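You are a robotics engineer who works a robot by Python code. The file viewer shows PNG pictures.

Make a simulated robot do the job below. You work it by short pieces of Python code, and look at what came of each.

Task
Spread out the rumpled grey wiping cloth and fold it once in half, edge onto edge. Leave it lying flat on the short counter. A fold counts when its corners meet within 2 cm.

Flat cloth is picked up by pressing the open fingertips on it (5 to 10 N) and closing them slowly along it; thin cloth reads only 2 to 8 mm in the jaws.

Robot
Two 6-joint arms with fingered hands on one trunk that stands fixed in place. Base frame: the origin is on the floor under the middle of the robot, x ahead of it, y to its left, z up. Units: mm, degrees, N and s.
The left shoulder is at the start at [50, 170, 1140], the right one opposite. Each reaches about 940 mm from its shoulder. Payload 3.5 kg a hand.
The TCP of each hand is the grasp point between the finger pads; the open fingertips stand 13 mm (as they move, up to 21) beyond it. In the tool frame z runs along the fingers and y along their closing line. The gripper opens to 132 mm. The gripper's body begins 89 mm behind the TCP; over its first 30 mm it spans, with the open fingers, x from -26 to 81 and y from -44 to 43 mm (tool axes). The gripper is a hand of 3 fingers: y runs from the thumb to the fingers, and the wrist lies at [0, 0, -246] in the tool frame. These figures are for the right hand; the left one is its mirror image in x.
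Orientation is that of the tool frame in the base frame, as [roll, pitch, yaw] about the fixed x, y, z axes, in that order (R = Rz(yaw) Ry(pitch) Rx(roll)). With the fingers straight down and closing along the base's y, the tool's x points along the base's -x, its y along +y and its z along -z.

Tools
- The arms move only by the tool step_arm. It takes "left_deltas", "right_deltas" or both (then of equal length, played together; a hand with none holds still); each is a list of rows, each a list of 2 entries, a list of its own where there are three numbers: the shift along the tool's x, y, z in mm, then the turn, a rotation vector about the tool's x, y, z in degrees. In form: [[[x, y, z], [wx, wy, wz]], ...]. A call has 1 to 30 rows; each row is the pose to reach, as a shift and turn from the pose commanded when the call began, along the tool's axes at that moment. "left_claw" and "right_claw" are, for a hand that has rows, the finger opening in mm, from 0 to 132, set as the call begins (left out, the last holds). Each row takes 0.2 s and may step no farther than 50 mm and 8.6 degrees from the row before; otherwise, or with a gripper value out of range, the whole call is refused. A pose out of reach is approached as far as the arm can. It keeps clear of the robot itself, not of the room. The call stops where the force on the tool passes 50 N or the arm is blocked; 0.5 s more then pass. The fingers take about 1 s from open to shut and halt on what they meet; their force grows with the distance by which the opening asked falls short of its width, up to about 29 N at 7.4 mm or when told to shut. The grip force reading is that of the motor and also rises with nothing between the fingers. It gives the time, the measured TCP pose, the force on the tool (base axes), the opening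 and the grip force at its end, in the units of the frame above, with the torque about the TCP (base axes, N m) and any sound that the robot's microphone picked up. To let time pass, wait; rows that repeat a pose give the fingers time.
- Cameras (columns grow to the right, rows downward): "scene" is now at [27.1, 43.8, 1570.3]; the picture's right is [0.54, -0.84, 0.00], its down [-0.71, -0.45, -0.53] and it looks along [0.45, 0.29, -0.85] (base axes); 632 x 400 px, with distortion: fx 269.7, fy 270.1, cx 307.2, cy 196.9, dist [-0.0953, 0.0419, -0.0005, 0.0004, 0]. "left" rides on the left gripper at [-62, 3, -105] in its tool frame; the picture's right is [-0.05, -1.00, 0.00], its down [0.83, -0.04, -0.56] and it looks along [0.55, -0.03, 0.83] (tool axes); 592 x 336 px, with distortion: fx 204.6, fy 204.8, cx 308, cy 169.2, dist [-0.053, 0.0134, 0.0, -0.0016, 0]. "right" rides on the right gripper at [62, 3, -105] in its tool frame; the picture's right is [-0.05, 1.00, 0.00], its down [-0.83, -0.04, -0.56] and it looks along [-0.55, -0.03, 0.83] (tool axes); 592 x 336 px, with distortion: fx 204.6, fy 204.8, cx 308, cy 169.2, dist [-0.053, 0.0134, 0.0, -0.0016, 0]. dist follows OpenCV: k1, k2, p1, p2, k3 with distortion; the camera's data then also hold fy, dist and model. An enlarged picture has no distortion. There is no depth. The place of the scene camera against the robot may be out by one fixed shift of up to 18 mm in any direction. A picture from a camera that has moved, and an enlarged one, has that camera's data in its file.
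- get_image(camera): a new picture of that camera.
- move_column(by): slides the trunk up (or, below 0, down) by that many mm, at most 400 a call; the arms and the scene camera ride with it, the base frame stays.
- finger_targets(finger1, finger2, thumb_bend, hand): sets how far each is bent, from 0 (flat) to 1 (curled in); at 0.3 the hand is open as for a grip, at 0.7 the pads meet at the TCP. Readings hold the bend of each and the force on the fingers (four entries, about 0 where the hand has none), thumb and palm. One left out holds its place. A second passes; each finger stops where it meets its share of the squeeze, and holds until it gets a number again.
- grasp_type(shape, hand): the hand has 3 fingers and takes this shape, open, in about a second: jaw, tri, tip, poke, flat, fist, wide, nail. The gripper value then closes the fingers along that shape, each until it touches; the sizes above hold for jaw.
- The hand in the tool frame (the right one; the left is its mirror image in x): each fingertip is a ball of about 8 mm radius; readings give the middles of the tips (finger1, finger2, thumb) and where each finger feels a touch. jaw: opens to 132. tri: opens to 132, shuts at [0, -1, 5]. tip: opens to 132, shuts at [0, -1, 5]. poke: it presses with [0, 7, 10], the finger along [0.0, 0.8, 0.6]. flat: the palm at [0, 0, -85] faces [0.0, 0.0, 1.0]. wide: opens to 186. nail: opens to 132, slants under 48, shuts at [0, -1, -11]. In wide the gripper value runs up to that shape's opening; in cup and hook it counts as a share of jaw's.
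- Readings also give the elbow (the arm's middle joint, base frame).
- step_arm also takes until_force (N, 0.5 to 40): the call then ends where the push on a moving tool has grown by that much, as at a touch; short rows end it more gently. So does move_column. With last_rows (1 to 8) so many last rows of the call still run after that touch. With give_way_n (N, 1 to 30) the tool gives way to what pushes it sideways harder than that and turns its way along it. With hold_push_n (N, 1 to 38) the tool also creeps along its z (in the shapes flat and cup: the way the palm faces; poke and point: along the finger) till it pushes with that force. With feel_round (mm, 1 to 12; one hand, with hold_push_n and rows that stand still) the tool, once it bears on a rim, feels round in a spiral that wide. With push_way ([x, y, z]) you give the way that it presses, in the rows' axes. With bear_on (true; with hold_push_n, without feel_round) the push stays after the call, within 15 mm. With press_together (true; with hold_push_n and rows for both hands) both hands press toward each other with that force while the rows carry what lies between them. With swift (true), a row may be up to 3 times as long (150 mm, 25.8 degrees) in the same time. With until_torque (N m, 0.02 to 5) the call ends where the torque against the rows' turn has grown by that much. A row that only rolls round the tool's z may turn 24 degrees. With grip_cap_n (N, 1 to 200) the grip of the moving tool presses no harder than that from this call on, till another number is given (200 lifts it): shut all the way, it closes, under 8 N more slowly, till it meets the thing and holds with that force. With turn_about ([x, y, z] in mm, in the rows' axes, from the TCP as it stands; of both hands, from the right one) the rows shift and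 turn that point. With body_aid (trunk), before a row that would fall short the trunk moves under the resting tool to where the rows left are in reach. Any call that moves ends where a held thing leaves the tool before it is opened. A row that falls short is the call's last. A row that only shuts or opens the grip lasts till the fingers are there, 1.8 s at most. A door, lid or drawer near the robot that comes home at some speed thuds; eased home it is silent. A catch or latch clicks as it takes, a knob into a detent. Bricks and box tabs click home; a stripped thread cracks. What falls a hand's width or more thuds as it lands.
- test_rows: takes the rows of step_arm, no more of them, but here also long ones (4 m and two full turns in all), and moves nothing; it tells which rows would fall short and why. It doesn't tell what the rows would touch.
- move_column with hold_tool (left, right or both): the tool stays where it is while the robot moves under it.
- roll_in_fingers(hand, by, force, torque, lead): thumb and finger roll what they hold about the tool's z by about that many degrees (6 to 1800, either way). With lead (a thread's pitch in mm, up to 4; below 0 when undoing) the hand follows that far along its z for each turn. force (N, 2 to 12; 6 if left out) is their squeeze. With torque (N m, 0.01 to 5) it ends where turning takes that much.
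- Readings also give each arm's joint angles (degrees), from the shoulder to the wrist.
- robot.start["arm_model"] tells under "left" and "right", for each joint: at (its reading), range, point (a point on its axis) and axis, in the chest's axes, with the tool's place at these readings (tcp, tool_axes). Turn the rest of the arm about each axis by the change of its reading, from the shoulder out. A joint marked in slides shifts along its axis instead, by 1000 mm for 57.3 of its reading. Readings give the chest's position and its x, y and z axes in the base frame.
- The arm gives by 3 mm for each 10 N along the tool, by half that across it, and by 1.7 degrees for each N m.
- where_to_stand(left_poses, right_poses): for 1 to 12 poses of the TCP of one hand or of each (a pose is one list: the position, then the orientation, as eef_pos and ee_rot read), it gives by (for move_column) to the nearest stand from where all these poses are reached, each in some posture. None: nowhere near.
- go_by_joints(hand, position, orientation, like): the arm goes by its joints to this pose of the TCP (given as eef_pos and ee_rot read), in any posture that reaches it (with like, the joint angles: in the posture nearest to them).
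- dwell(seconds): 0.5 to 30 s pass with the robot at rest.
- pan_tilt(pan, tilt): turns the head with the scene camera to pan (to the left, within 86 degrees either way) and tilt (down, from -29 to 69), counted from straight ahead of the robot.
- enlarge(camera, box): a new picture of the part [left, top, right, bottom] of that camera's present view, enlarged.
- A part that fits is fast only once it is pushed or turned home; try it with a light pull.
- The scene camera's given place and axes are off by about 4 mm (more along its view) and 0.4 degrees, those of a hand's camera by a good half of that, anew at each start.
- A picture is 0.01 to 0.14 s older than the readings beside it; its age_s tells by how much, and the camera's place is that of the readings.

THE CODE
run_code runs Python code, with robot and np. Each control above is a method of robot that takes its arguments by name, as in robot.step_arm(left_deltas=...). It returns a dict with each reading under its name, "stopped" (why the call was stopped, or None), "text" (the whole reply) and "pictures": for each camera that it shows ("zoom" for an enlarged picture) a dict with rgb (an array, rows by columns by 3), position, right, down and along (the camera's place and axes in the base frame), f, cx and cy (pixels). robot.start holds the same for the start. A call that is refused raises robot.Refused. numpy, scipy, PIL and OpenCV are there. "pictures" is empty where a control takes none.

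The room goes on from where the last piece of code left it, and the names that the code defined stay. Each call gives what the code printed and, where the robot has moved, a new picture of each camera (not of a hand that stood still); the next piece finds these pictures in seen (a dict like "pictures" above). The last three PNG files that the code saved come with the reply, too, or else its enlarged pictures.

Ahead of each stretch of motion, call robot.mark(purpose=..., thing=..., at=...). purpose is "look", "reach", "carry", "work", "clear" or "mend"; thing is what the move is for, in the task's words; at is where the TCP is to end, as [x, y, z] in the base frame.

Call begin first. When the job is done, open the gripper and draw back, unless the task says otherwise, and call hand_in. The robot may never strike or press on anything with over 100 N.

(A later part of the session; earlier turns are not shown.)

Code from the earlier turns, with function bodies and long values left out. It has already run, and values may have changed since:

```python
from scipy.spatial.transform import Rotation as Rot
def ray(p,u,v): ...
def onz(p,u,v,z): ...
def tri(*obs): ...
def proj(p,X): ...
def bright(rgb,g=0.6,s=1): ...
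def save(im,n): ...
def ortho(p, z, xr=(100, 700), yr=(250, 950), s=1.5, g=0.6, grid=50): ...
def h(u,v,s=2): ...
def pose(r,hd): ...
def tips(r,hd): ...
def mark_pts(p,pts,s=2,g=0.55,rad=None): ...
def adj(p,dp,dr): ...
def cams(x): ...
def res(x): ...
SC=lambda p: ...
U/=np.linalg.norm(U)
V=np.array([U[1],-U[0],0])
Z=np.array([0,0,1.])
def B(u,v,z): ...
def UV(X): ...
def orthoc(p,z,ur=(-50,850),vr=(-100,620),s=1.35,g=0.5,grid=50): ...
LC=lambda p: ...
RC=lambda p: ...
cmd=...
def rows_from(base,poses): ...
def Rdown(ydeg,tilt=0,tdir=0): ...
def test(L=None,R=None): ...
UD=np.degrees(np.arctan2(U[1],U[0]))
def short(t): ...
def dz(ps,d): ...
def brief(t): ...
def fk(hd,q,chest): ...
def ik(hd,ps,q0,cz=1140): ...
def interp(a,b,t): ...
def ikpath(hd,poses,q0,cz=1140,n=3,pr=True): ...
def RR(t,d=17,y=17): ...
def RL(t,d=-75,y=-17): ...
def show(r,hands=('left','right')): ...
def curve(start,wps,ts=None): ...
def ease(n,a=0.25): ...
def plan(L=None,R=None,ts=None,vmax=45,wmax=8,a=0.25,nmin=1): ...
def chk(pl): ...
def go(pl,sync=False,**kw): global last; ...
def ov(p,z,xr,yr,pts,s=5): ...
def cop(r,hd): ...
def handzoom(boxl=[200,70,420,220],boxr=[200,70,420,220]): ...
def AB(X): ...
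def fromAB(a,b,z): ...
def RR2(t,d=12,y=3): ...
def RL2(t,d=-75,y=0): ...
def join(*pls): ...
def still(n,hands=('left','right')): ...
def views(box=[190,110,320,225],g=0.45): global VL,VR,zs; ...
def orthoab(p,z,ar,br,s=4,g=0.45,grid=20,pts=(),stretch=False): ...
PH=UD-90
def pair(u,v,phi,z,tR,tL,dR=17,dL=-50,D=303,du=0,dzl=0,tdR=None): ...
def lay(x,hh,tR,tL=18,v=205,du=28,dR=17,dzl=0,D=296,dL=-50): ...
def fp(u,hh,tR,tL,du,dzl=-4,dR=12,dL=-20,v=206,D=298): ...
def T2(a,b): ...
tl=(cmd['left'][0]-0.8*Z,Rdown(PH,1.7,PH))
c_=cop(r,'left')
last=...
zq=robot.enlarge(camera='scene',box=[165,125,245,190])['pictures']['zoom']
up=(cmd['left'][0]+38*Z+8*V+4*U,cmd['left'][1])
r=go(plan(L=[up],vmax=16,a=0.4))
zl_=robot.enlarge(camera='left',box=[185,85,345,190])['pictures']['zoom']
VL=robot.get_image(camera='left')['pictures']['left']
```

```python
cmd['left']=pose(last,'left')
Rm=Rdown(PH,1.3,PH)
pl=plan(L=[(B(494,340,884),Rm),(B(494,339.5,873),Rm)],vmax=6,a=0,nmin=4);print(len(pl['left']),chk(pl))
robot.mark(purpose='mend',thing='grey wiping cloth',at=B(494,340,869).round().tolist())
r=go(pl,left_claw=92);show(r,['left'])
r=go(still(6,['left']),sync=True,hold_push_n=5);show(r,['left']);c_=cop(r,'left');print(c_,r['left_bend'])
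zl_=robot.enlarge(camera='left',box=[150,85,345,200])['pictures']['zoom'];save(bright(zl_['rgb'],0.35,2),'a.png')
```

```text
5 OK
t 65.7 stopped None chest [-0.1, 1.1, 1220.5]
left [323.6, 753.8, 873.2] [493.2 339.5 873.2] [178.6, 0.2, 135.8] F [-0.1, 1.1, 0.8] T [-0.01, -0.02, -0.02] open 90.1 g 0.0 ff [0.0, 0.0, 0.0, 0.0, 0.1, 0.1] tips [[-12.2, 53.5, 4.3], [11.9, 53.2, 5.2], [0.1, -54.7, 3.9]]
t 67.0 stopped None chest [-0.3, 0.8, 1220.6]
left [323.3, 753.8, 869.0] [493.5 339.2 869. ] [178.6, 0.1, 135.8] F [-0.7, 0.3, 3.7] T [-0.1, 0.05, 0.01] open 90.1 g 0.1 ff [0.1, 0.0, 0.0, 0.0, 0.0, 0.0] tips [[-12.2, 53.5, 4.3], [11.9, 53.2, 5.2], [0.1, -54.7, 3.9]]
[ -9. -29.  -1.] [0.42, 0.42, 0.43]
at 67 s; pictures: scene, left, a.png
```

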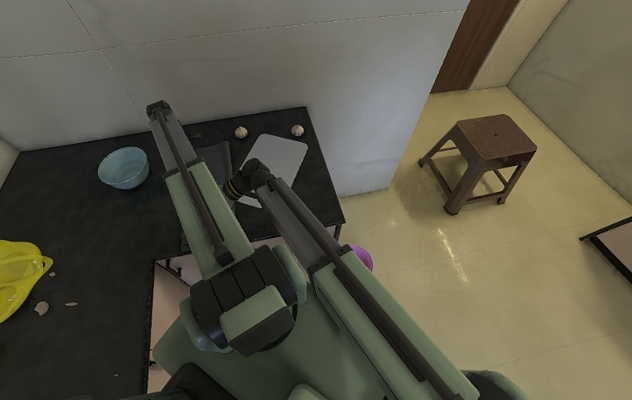

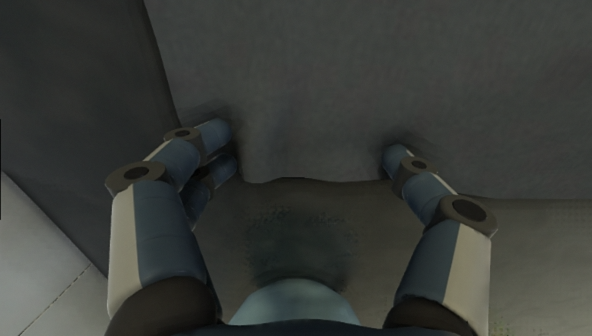

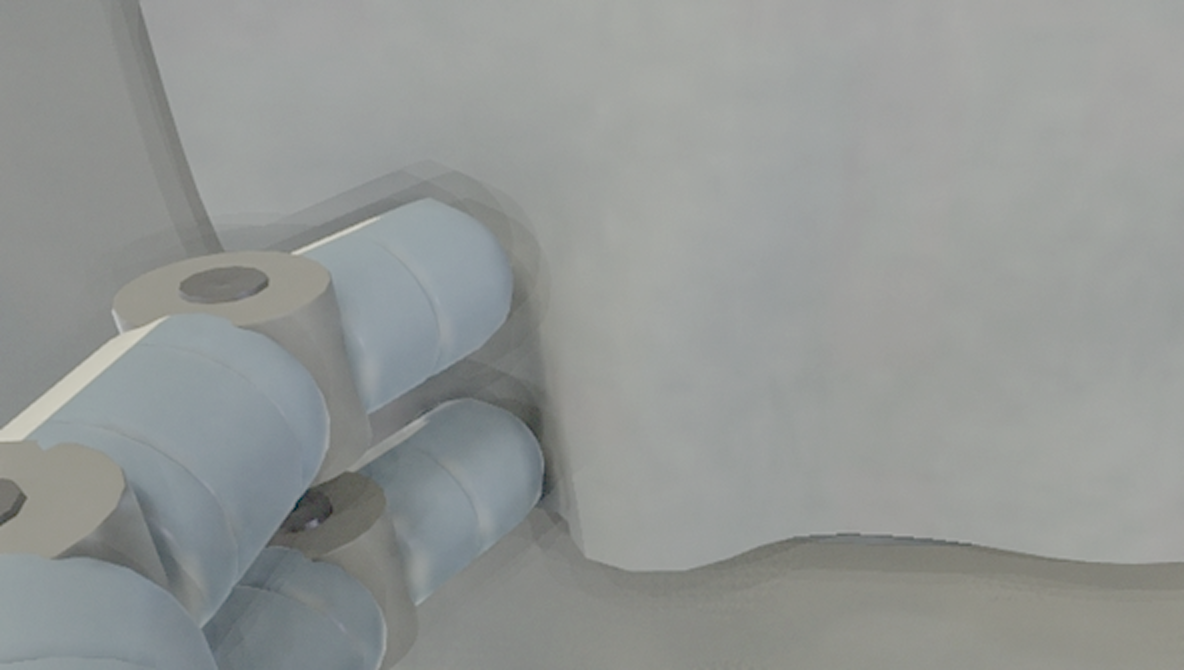

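```python
tl=(cmd['left'][0]-0.6*Z,Rdown(PH,0.6,PH)*Rot.from_rotvec([0,np.radians(-1.5),0]))
print('finger2 lower by',(tl[1].apply([-12,53,5])-tl[1].apply([12,53,5]))[2])
r=go({'left':[tl]*3},sync=True,hold_push_n=5);show(r,['left']);print(cop(r,'left'))
r=robot.finger_targets(finger2=0.335,hand='left');last=r;show(r,['left']);print(cop(r,'left'))
zl_=robot.enlarge(camera='left',box=[150,85,345,200])['pictures']['zoom'];save(bright(zl_['rgb'],0.35,2),'a.png')
```

```text
finger2 lower by 0.6282123122205228
t 68.1 stopped None chest [-0.4, 0.6, 1220.6]
left [323.0, 753.7, 868.7] [493.6 339.  868.7] [179.2, 1.4, 135.4] F [-0.1, 0.0, 5.4] T [0.0, 0.02, 0.05] open 93.9 g 0.1 ff [0.0, 0.0, 0.0, 0.0, 0.0, 0.0] tips [[-11.8, 53.9, 6.2], [11.6, 53.5, 5.7], [0.1, -54.7, 3.9]]
[ 3. -3. -0.]
t 68.9 stopped None chest [-0.4, 0.6, 1220.5]
left [322.8, 753.6, 868.7] [493.7 338.8 868.7] [179.2, 1.4, 135.4] F [-0.5, -0.4, 6.0] T [0.01, -0.03, 0.05] open 94.8 g 0.1 ff [0.1, 0.0, 0.1, 0.0, 0.0, 0.0] tips [[-11.9, 54.8, 7.0], [11.9, 66.2, 6.5], [0.1, -54.7, 3.9]]
[-2.  5.  0.]
at 69 s; pictures: scene, left, a.png
```

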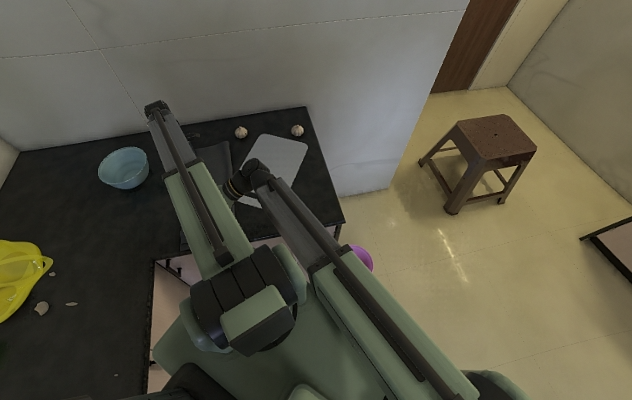

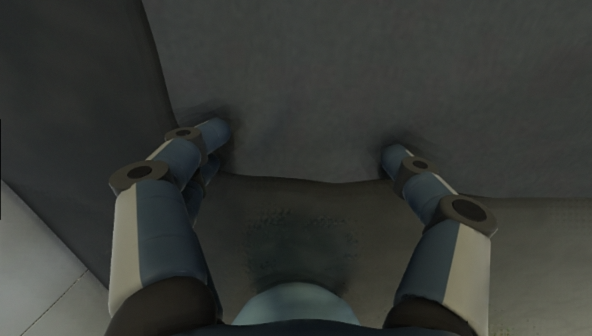

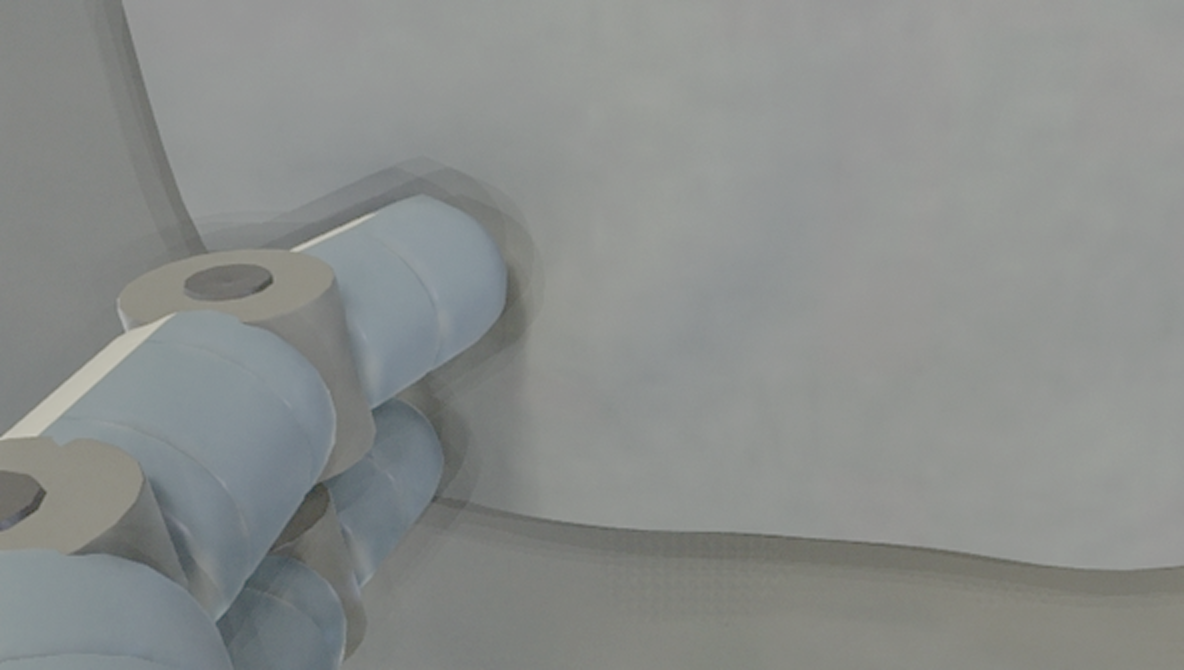

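```python
cmd['left']=pose(last,'left')
up=(cmd['left'][0]+48*Z,Rdown(PH,0.6,PH))
robot.mark(purpose='clear',thing='grey wiping cloth',at=up[0].round().tolist())
r=go(plan(L=[up],vmax=24,a=0.3));show(r,['left'])
zl_=robot.enlarge(camera='left',box=[185,75,345,180])['pictures']['zoom'];save(bright(zl_['rgb'],0.35,2),'a.png')
VL=robot.get_image(camera='left')['pictures']['left']
save(orthoc(VL,857,ur=(420,560),vr=(290,450),s=6,g=0.4,grid=20),'b.png')
```

```text
t 69.9 stopped stopped in row 2 (left hand): the held thing left the tool; the commanded pose is now the measured one chest [-0.0, 1.4, 1220.5]
left [323.3, 753.5, 897.3] [493.3 339.  897.3] [179.7, 0.2, 135.4] F [-0.7, 1.0, 0.6] T [-0.04, 0.01, 0.02] open 95.4 g 0.1 ff [0.1, 0.0, 0.0, 0.1, 0.0, 0.1] tips [[-11.9, 54.8, 7.0], [12.1, 69.2, 5.6], [0.1, -54.7, 3.9]]
at 70 s; pictures: scene, left, a.png, b.png
```

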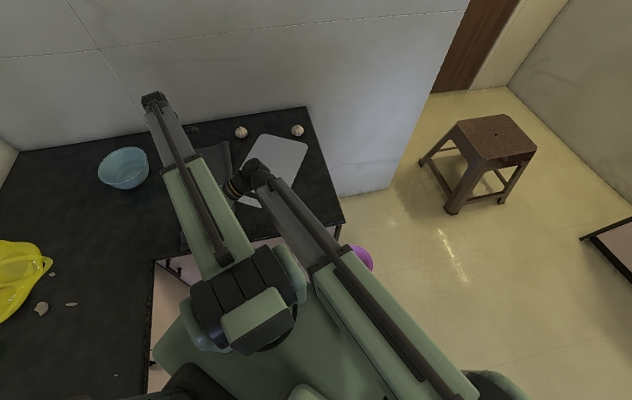

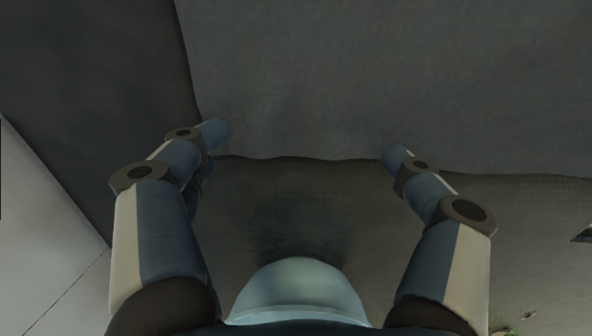

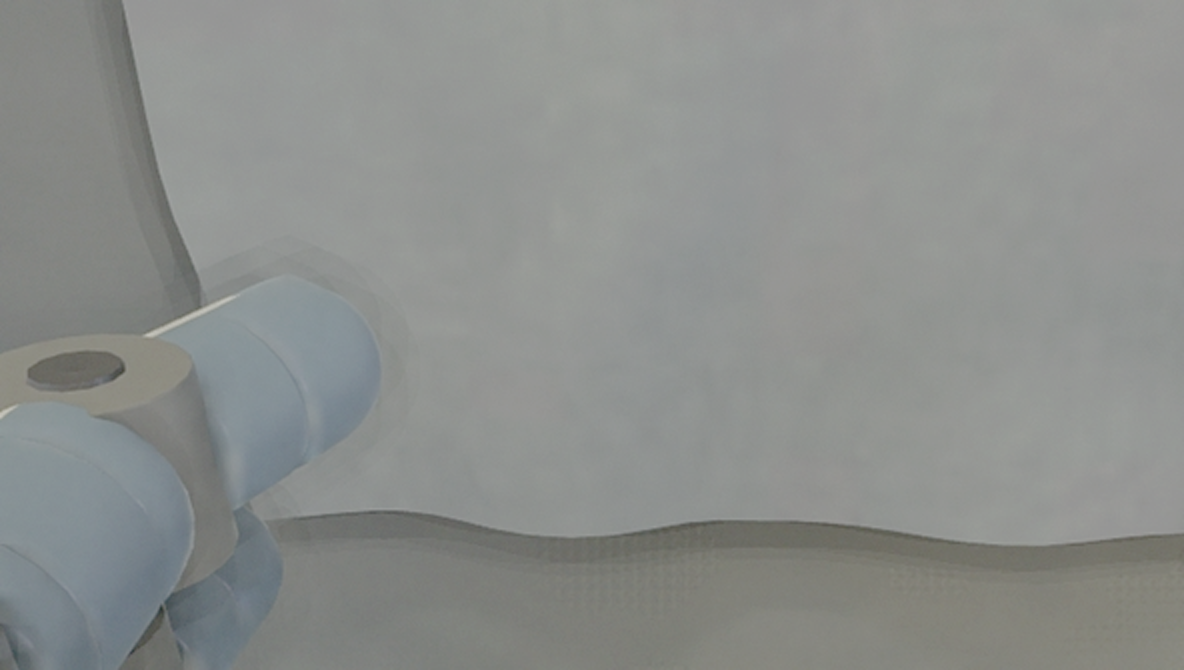

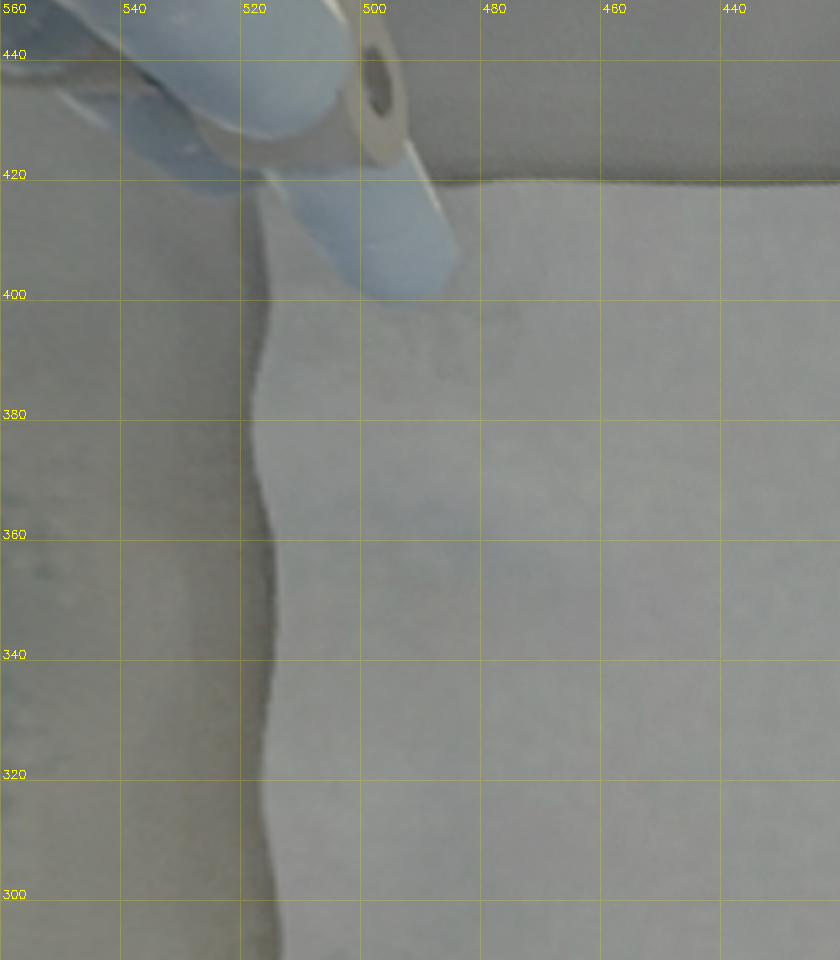

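```python
cmd['left']=pose(last,'left');cmd['right']=pose(last,'right')
Rf=Rdown(PH-6,1.0,PH-6)
pl=plan(L=[(B(497,300,925),Rdown(PH)),(B(505,150,915),Rdown(PH-4)),(B(501,80,877),Rf)],
        R=[(B(330,25,985),Rdown(PH+12,58,UD+12)),(B(190,0,1030),Rdown(PH+14,45,UD+10)),(B(130,-15,1050),Rdown(PH+15,40,UD+10))],ts=[0,0.33,0.72,1],vmax=40,a=0.25)
print(len(pl['left']),chk(pl))
if chk(pl)=='OK':
    robot.mark(purpose='mend',thing='grey wiping cloth',at=B(501,80,869).round().tolist())
    r=go(pl,left_claw=100,right_claw=132);show(r)
    zl_=robot.enlarge(camera='left',box=[290,70,490,200])['pictures']['zoom'];save(bright(zl_['rgb'],0.35,2),'a.png')
    zs=robot.enlarge(camera='scene',box=[150,120,280,262])['pictures']['zoom'];save(bright(zs['rgb'],0.45,2),'b.png')
```

```text
15 OK
!! deviation left [ 0.3  2.9 -1. ] 0.4
t 73.5 stopped None chest [-0.2, 0.5, 1220.5]
left [136.7, 576.8, 876.0] [502.8  82.2 876. ] [178.9, 0.4, 129.6] F [0.3, -0.6, -0.6] T [-0.02, -0.03, -0.01] open 99.6 g 0.1 ff [0.0, 0.1, 0.0, 0.0, 0.0, 0.1] tips [[-12.9, 57.6, 5.5], [10.9, 58.2, 5.0], [0.2, -58.8, 4.6]]
right [336.3, 245.6, 1049.1] [ 128.4  -14.6 1049.1] [175.8, -40.0, 151.7] F [-0.1, -1.0, 0.8] T [0.01, -0.02, 0.01] open 131.4 g 0.0 ff [0.1, 0.0, 0.0, 0.1, 0.0, 0.1] tips [[13.0, 73.1, 4.9], [-12.2, 74.0, 4.7], [0.1, -74.6, 4.0]]
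at 73 s; pictures: scene, right, left, a.png, b.png
```

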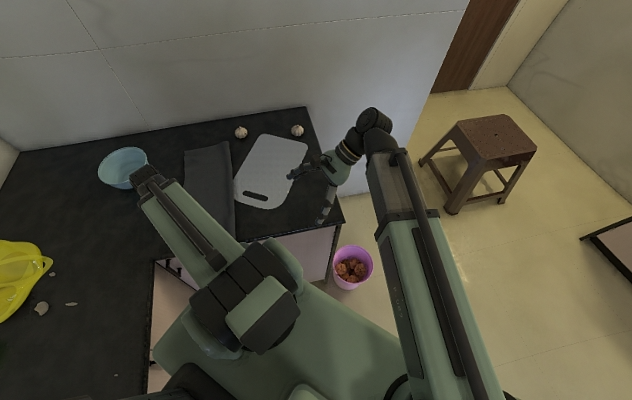

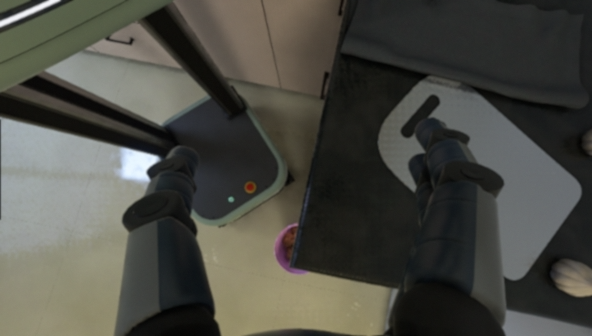

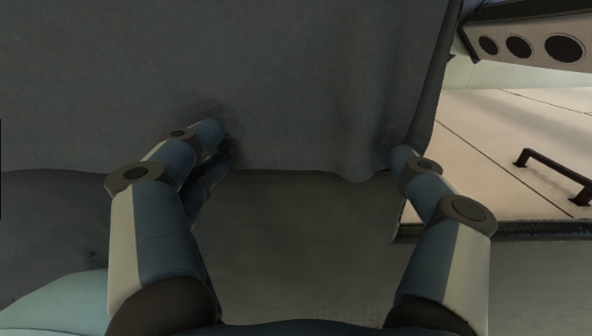

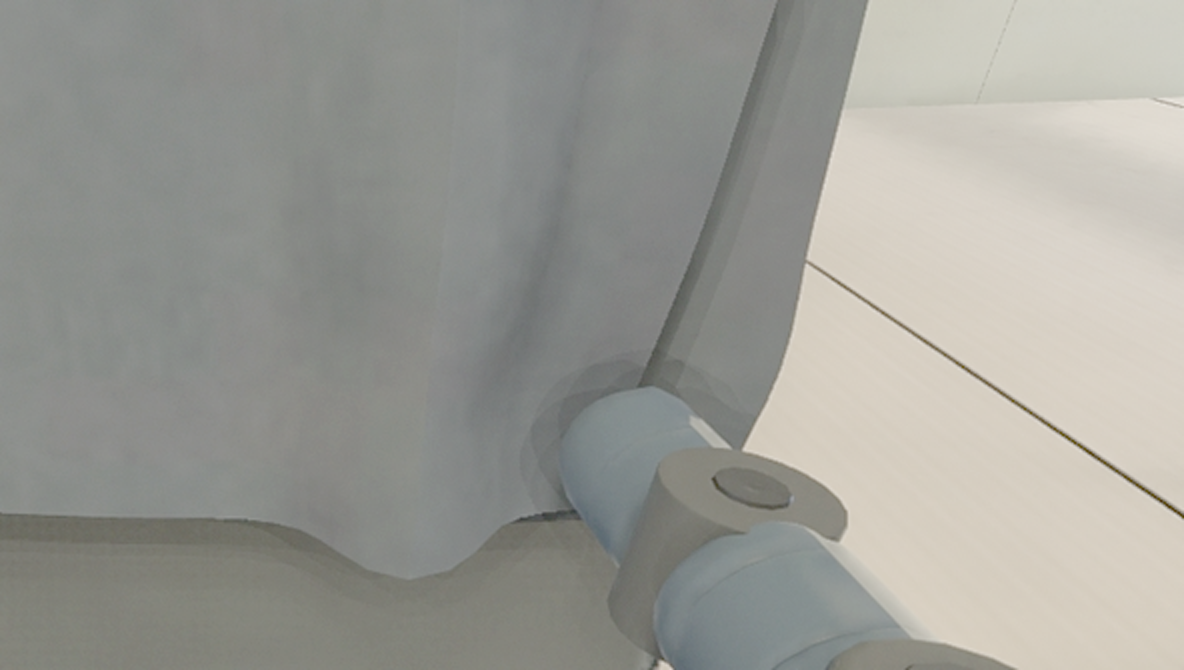

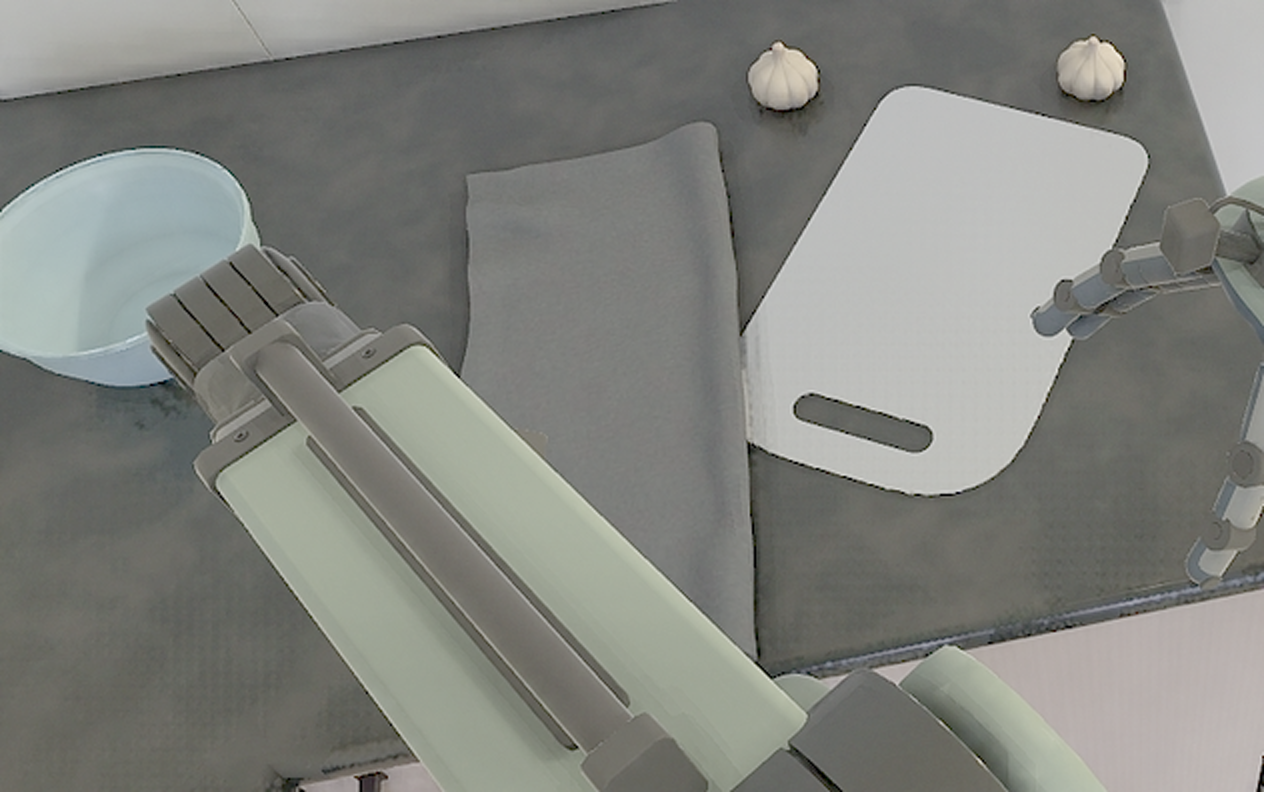

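```python
cmd['left']=pose(last,'left')
tl=(cmd['left'][0]-3*Z,Rdown(PH-6,0.6,PH-6))
robot.mark(purpose='mend',thing='grey wiping cloth',at=B(502,82,869).round().tolist())
r=go({'left':[tl]*7},sync=True,hold_push_n=5);show(r,['left']);c_=cop(r,'left');print(c_,r['left_bend'])
if r['left_wrist_force'][2]>3 and abs(c_[1])<35:
    r=robot.finger_targets(thumb_bend=0.28,hand='left');last=r;show(r,['left']);print(cop(r,'left'))
zl_=robot.enlarge(camera='left',box=[290,70,490,200])['pictures']['zoom'];save(bright(zl_['rgb'],0.35,2),'a.png')
```

```text
t 75.2 stopped None chest [-0.7, 0.0, 1220.9]
left [136.6, 576.5, 868.4] [502.7  81.9 868.4] [179.2, -0.2, 129.3] F [0.1, 0.1, 3.8] T [0.07, -0.02, 0.01] open 99.9 g 0.0 ff [0.0, 0.0, 0.0, 0.0, 0.0, 0.1] tips [[-12.9, 57.6, 5.5], [10.9, 58.2, 5.0], [-0.1, -59.8, 4.2]]
[11. 16.  0.] [0.4, 0.4, 0.4]
t 76.6 stopped None chest [-0.7, 0.0, 1220.9]
left [136.9, 576.6, 868.3] [502.5  82.2 868.3] [179.2, -0.2, 129.3] F [0.0, -0.3, 2.7] T [0.1, -0.12, 0.01] open 117.1 g 0.0 ff [0.0, 0.1, 0.0, 0.1, 0.1, 0.1] tips [[-12.9, 57.6, 5.5], [12.4, 57.6, 4.4], [-0.2, -73.5, 3.9]]
[ 1. 58.  1.]
at 77 s; pictures: scene, left, a.png
```

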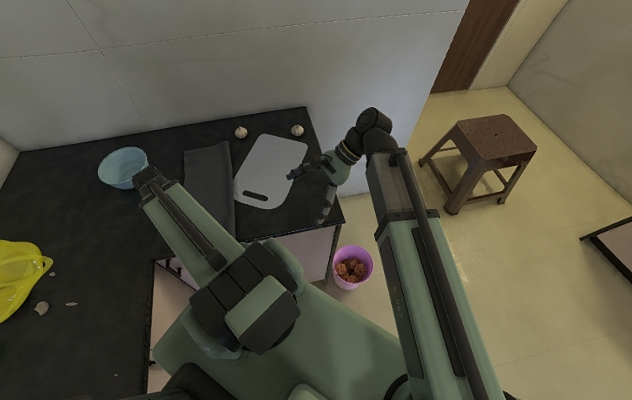

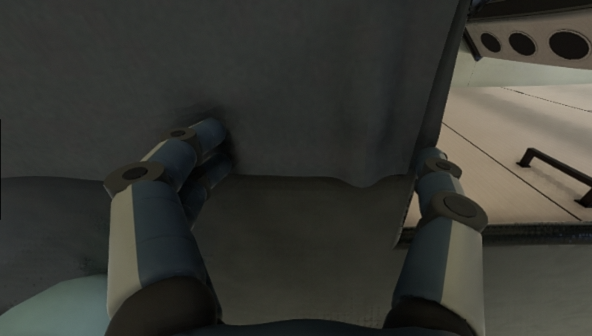

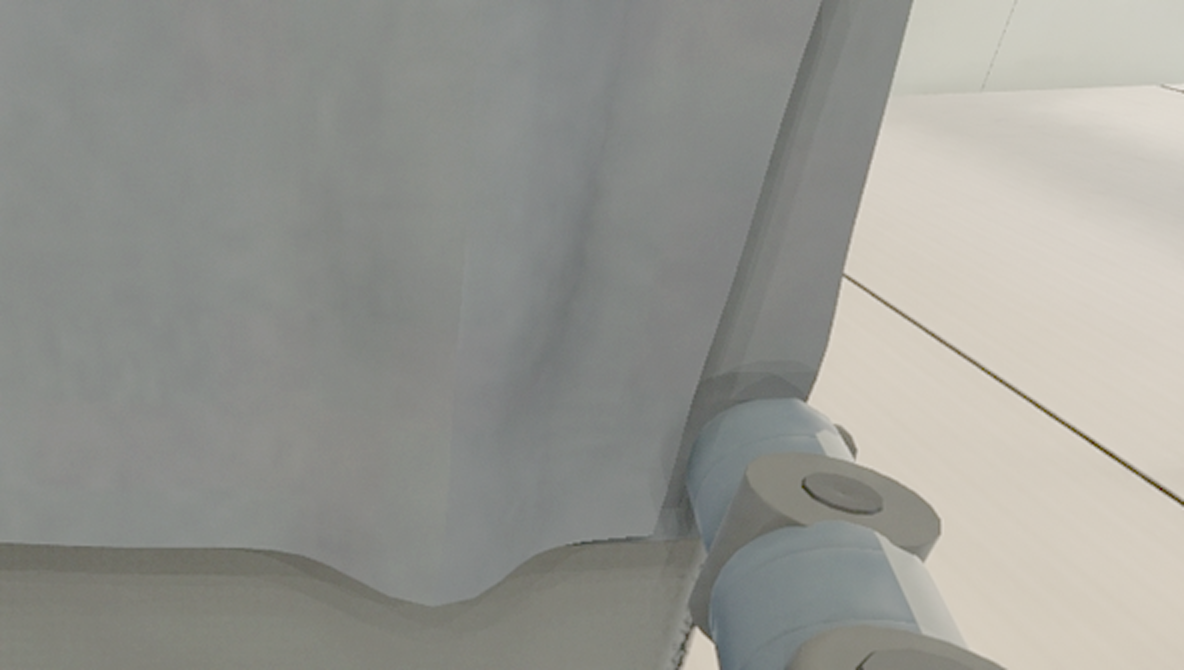

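```python
print('top corner',UV(onz(zl_,*h(655,535),857)),'side',[UV(onz(zl_,*h(*q),858)) for q in[(700,385),(760,200),(820,5)]])
print('bottom side',[UV(onz(zl_,*h(*q),852)) for q in[(810,400),(845,270),(912,0)]])
for z in(870,876,882):print('hump',z,UV(onz(zl_,*h(435,605),z)))
print('feet',UV(onz(zl_,*h(270,548),857)),UV(onz(zl_,*h(565,546),857)))
print(UV(tips(last,'left')))
VL=robot.get_image(camera='left')['pictures']['left']
save(orthoc(VL,857,ur=(420,560),vr=(-30,130),s=6,g=0.4,grid=20),'b.png')
```

```text
top corner [524.   14.4 857. ] side [array([500.4,  14.2, 858. ]), array([477.5,  13. , 858. ]), array([457.9,  12.3, 858. ])]
bottom side [array([506.5,  -3.9, 852. ]), array([488.7,  -2.9, 852. ]), array([ 4.589e+02, -6.000e-01,  8.520e+02])]
hump 870 [524.4  47.1 870. ]
hump 876 [519.4  48.7 876. ]
hump 882 [514.5  50.4 882. ]
feet [523.8  67.4 857. ] [525.3  26.4 857. ]
[[483.4 138.1 863.6]
 [508.6 140.9 864.7]
 [510.4   9.2 863.4]]
at 77 s; pictures: b.png
```

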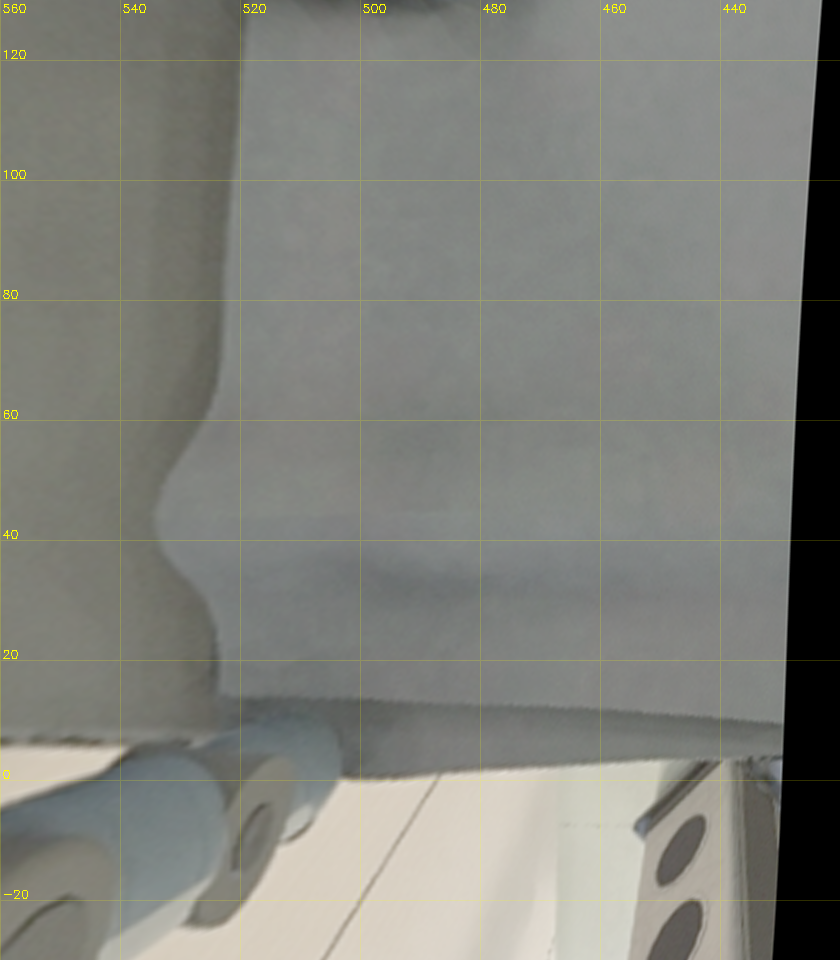

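```python
cmd['left']=pose(last,'left')
robot.mark(purpose='mend',thing='grey wiping cloth',at=B(502,80,869).round().tolist())
Rf=Rdown(PH-4,1.6,PH-4)
r=go(plan(L=[(B(502,81,884),Rf)],vmax=16,a=0));show(r,['left'])
cmd['left']=pose(last,'left')
pl=plan(L=[(B(502,80,885),Rf),(B(502,79,873),Rf)],vmax=6,a=0,nmin=4)
r=go(pl,left_claw=84);show(r,['left'])
r=go(still(7,['left']),sync=True,hold_push_n=7);show(r,['left']);c_=cop(r,'left');print(c_,r['left_bend'],UV(tips(r,'left')))
zl_=robot.enlarge(camera='left',box=[290,70,490,200])['pictures']['zoom'];save(bright(zl_['rgb'],0.35,2),'a.png')
```

```text
t 77.7 stopped stopped in row 1 (left hand): the held thing left the tool; the commanded pose is now the measured one chest [-0.6, 0.2, 1220.9]
left [136.6, 576.3, 874.9] [502.5  81.8 874.9] [179.2, 0.0, 130.8] F [-0.1, -0.2, 0.5] T [-0.04, 0.01, -0.03] open 120.4 g 0.1 ff [0.1, 0.0, 0.0, 0.1, 0.0, 0.1] tips [[-12.2, 57.6, 5.1], [11.6, 57.4, 4.9], [0.3, -79.0, 2.4]]
!! deviation left [3.1 3.8 6.3] 1.0
t 78.7 stopped None chest [-0.6, 0.2, 1220.9]
left [138.1, 577.7, 879.3] [502.4  83.8 879.3] [179.1, 0.0, 130.8] F [-0.1, -0.5, -0.1] T [-0.01, 0.03, -0.01] open 84.9 g 5.8 ff [0.0, 0.0, 0.0, 0.0, 0.0, 0.0] tips [[-11.7, 48.4, 5.2], [12.0, 46.8, 5.2], [0.3, -52.6, 4.9]]
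t 80.3 stopped None chest [-0.7, -0.1, 1221.0]
left [138.0, 576.9, 870.9] [502.   83.2 870.9] [179.2, 0.0, 130.8] F [0.3, 0.3, 4.7] T [-0.06, 0.07, 0.0] open 83.3 g 0.2 ff [0.0, 0.0, 0.0, 0.0, 0.0, 0.0] tips [[-12.3, 49.8, 4.7], [12.5, 49.6, 5.2], [0.2, -51.7, 3.7]]
[  0. -20.  -0.] [0.45, 0.45, 0.45] [[485.5 131.9 866.9]
 [510.3 133.7 866.4]
 [506.4  31.8 866.5]]
at 80 s; pictures: scene, left, a.png
```

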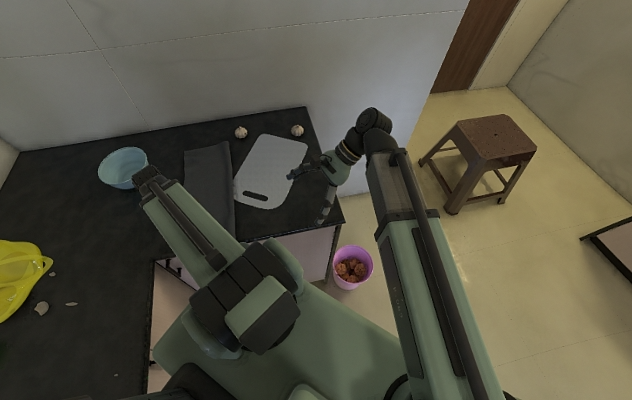

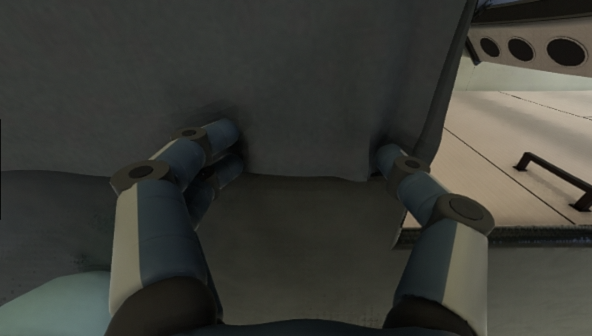

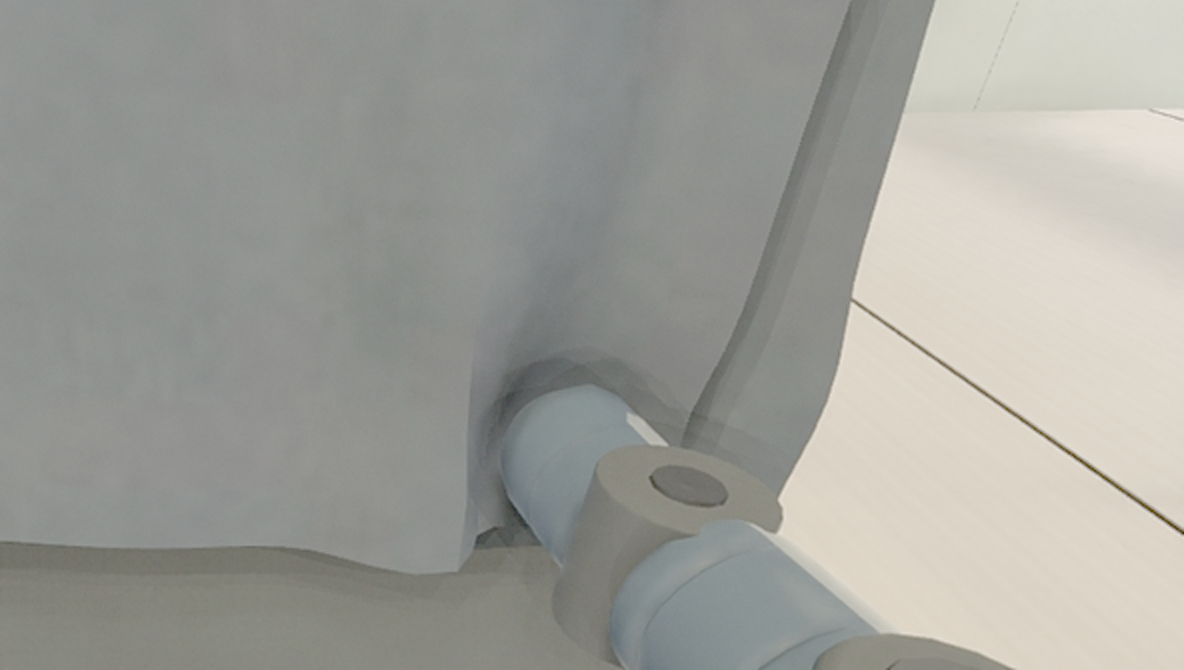

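```python
r=go(still(4,['left']),sync=True,hold_push_n=7);show(r,['left']);c_=cop(r,'left');print(c_,r['left_joint angles'])
r=robot.finger_targets(thumb_bend=0.315,hand='left');last=r;show(r,['left']);print(cop(r,'left'),UV(tips(r,'left')))
zl_=robot.enlarge(camera='left',box=[290,70,490,200])['pictures']['zoom'];save(bright(zl_['rgb'],0.35,2),'a.png')
VL=robot.get_image(camera='left')['pictures']['left']
save(orthoc(VL,857,ur=(420,560),vr=(-30,130),s=6,g=0.4,grid=20),'b.png')
```

```text
t 81.6 stopped None chest [-0.7, -0.2, 1220.9]
left [137.8, 576.6, 870.5] [501.9  82.8 870.5] [179.1, -0.1, 130.8] F [-1.3, -0.7, 5.8] T [-0.04, 0.04, -0.01] open 84.0 g 0.0 ff [0.0, 0.1, 0.1, 0.0, 0.1, 0.0] tips [[-12.3, 49.8, 4.7], [12.5, 49.6, 5.2], [0.2, -51.7, 3.7]]
[ -1. -10.  -0.] [78.1, 75.8, 0.0, 0.4, 0.5, -74.9, -37.5]
t 83.0 stopped None chest [-0.5, -0.2, 1220.9]
left [138.7, 578.4, 870.0] [502.5  84.8 870. ] [179.6, -0.1, 130.7] F [1.8, 2.1, 9.3] T [-0.31, 0.27, 0.02] open 98.3 g 0.1 ff [0.0, 0.1, 0.1, 0.0, 0.0, 0.0] tips [[-11.4, 49.0, 4.8], [12.1, 49.2, 4.8], [0.2, -62.7, 6.8]]
[ -6. -44.  -0.] [[487.  132.7 865.5]
 [510.4 134.8 865.6]
 [508.   22.4 862.8]]
at 83 s; pictures: scene, left, a.png, b.png
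```

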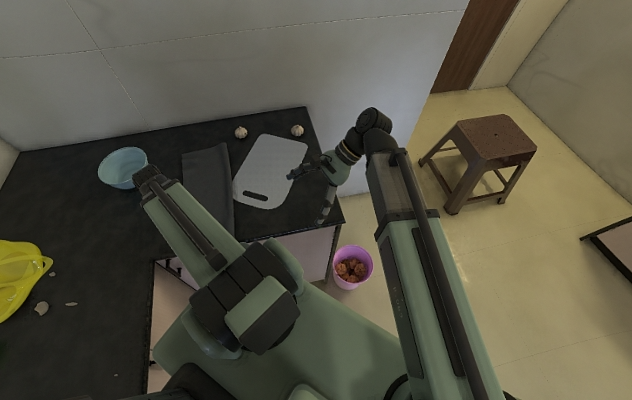

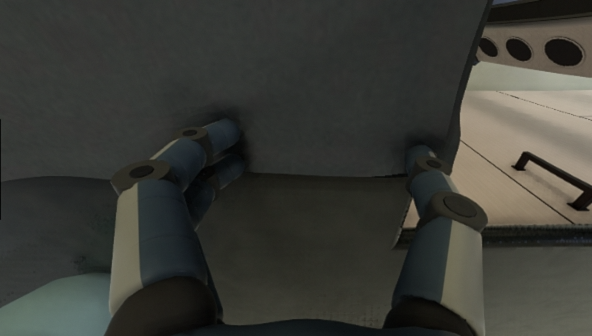

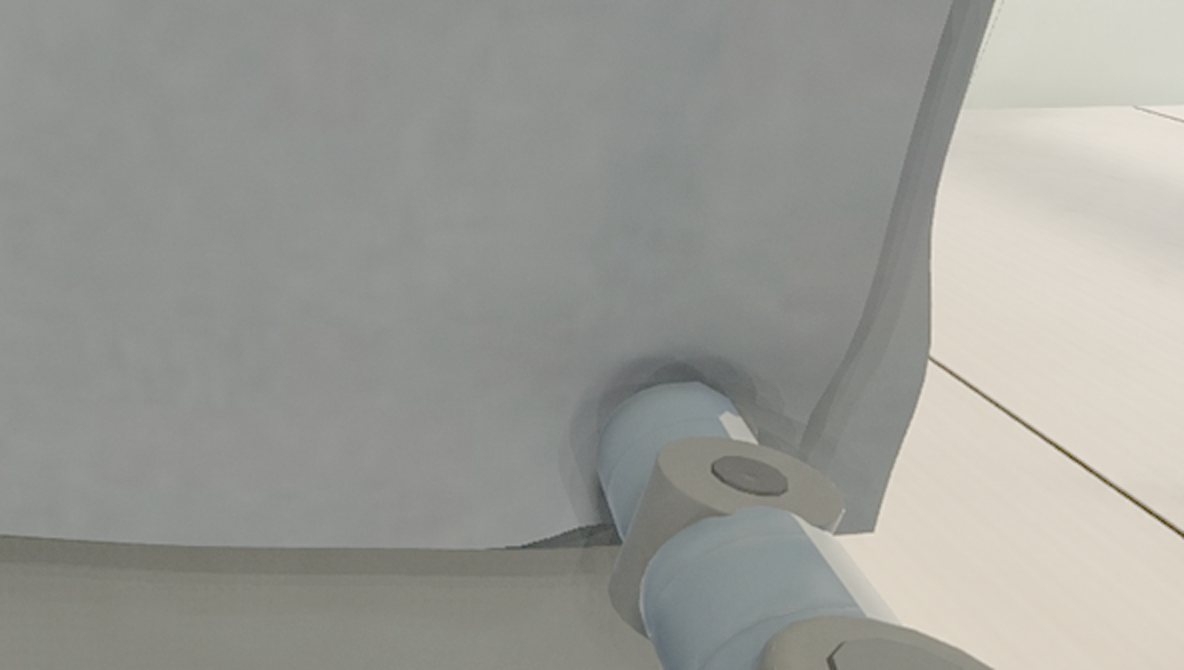

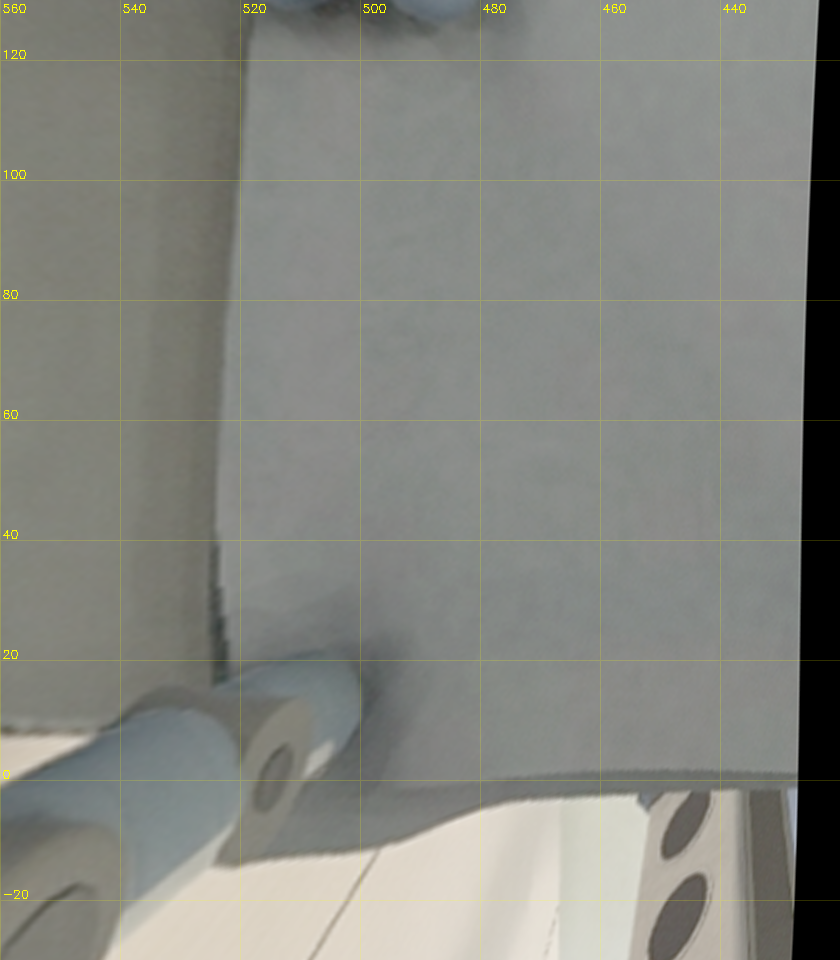

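```python
cmd['left']=pose(last,'left')
up=(B(510,100,925),cmd['left'][1])
pl=plan(L=[(cmd['left'][0]+22*Z+3*V+2*U,cmd['left'][1]),up],vmax=22,a=0.3);print(chk(pl))
robot.mark(purpose='clear',thing='grey wiping cloth',at=up[0].round().tolist())
r=go(pl);show(r,['left'])
zl_=robot.enlarge(camera='left',box=[330,60,510,190])['pictures']['zoom'];save(bright(zl_['rgb'],0.35,2),'a.png')
VL=robot.get_image(camera='left')['pictures']['left']
save(orthoc(VL,856,ur=(420,560),vr=(-40,120),s=6,g=0.4,grid=20),'b.png')
zs=robot.enlarge(camera='scene',box=[150,120,280,262])['pictures']['zoom'];save(bright(zs['rgb'],0.45,2),'c.png')
```

```text
OK
t 84.7 stopped stopped in row 4 (left hand): the held thing left the tool; the commanded pose is now the measured one chest [-0.6, 0.3, 1220.9]
left [139.1, 581.1, 888.2] [504.1  87.  888.2] [179.2, 0.1, 130.7] F [-0.3, -0.2, -0.5] T [0.03, 0.0, -0.02] open 109.6 g 0.1 ff [0.1, 0.0, 0.0, 0.0, 0.0, 0.0] tips [[-12.1, 49.4, 4.7], [11.9, 49.5, 4.5], [-0.3, -73.9, 5.4]]
at 85 s; pictures: scene, left, a.png, b.png, c.png
```

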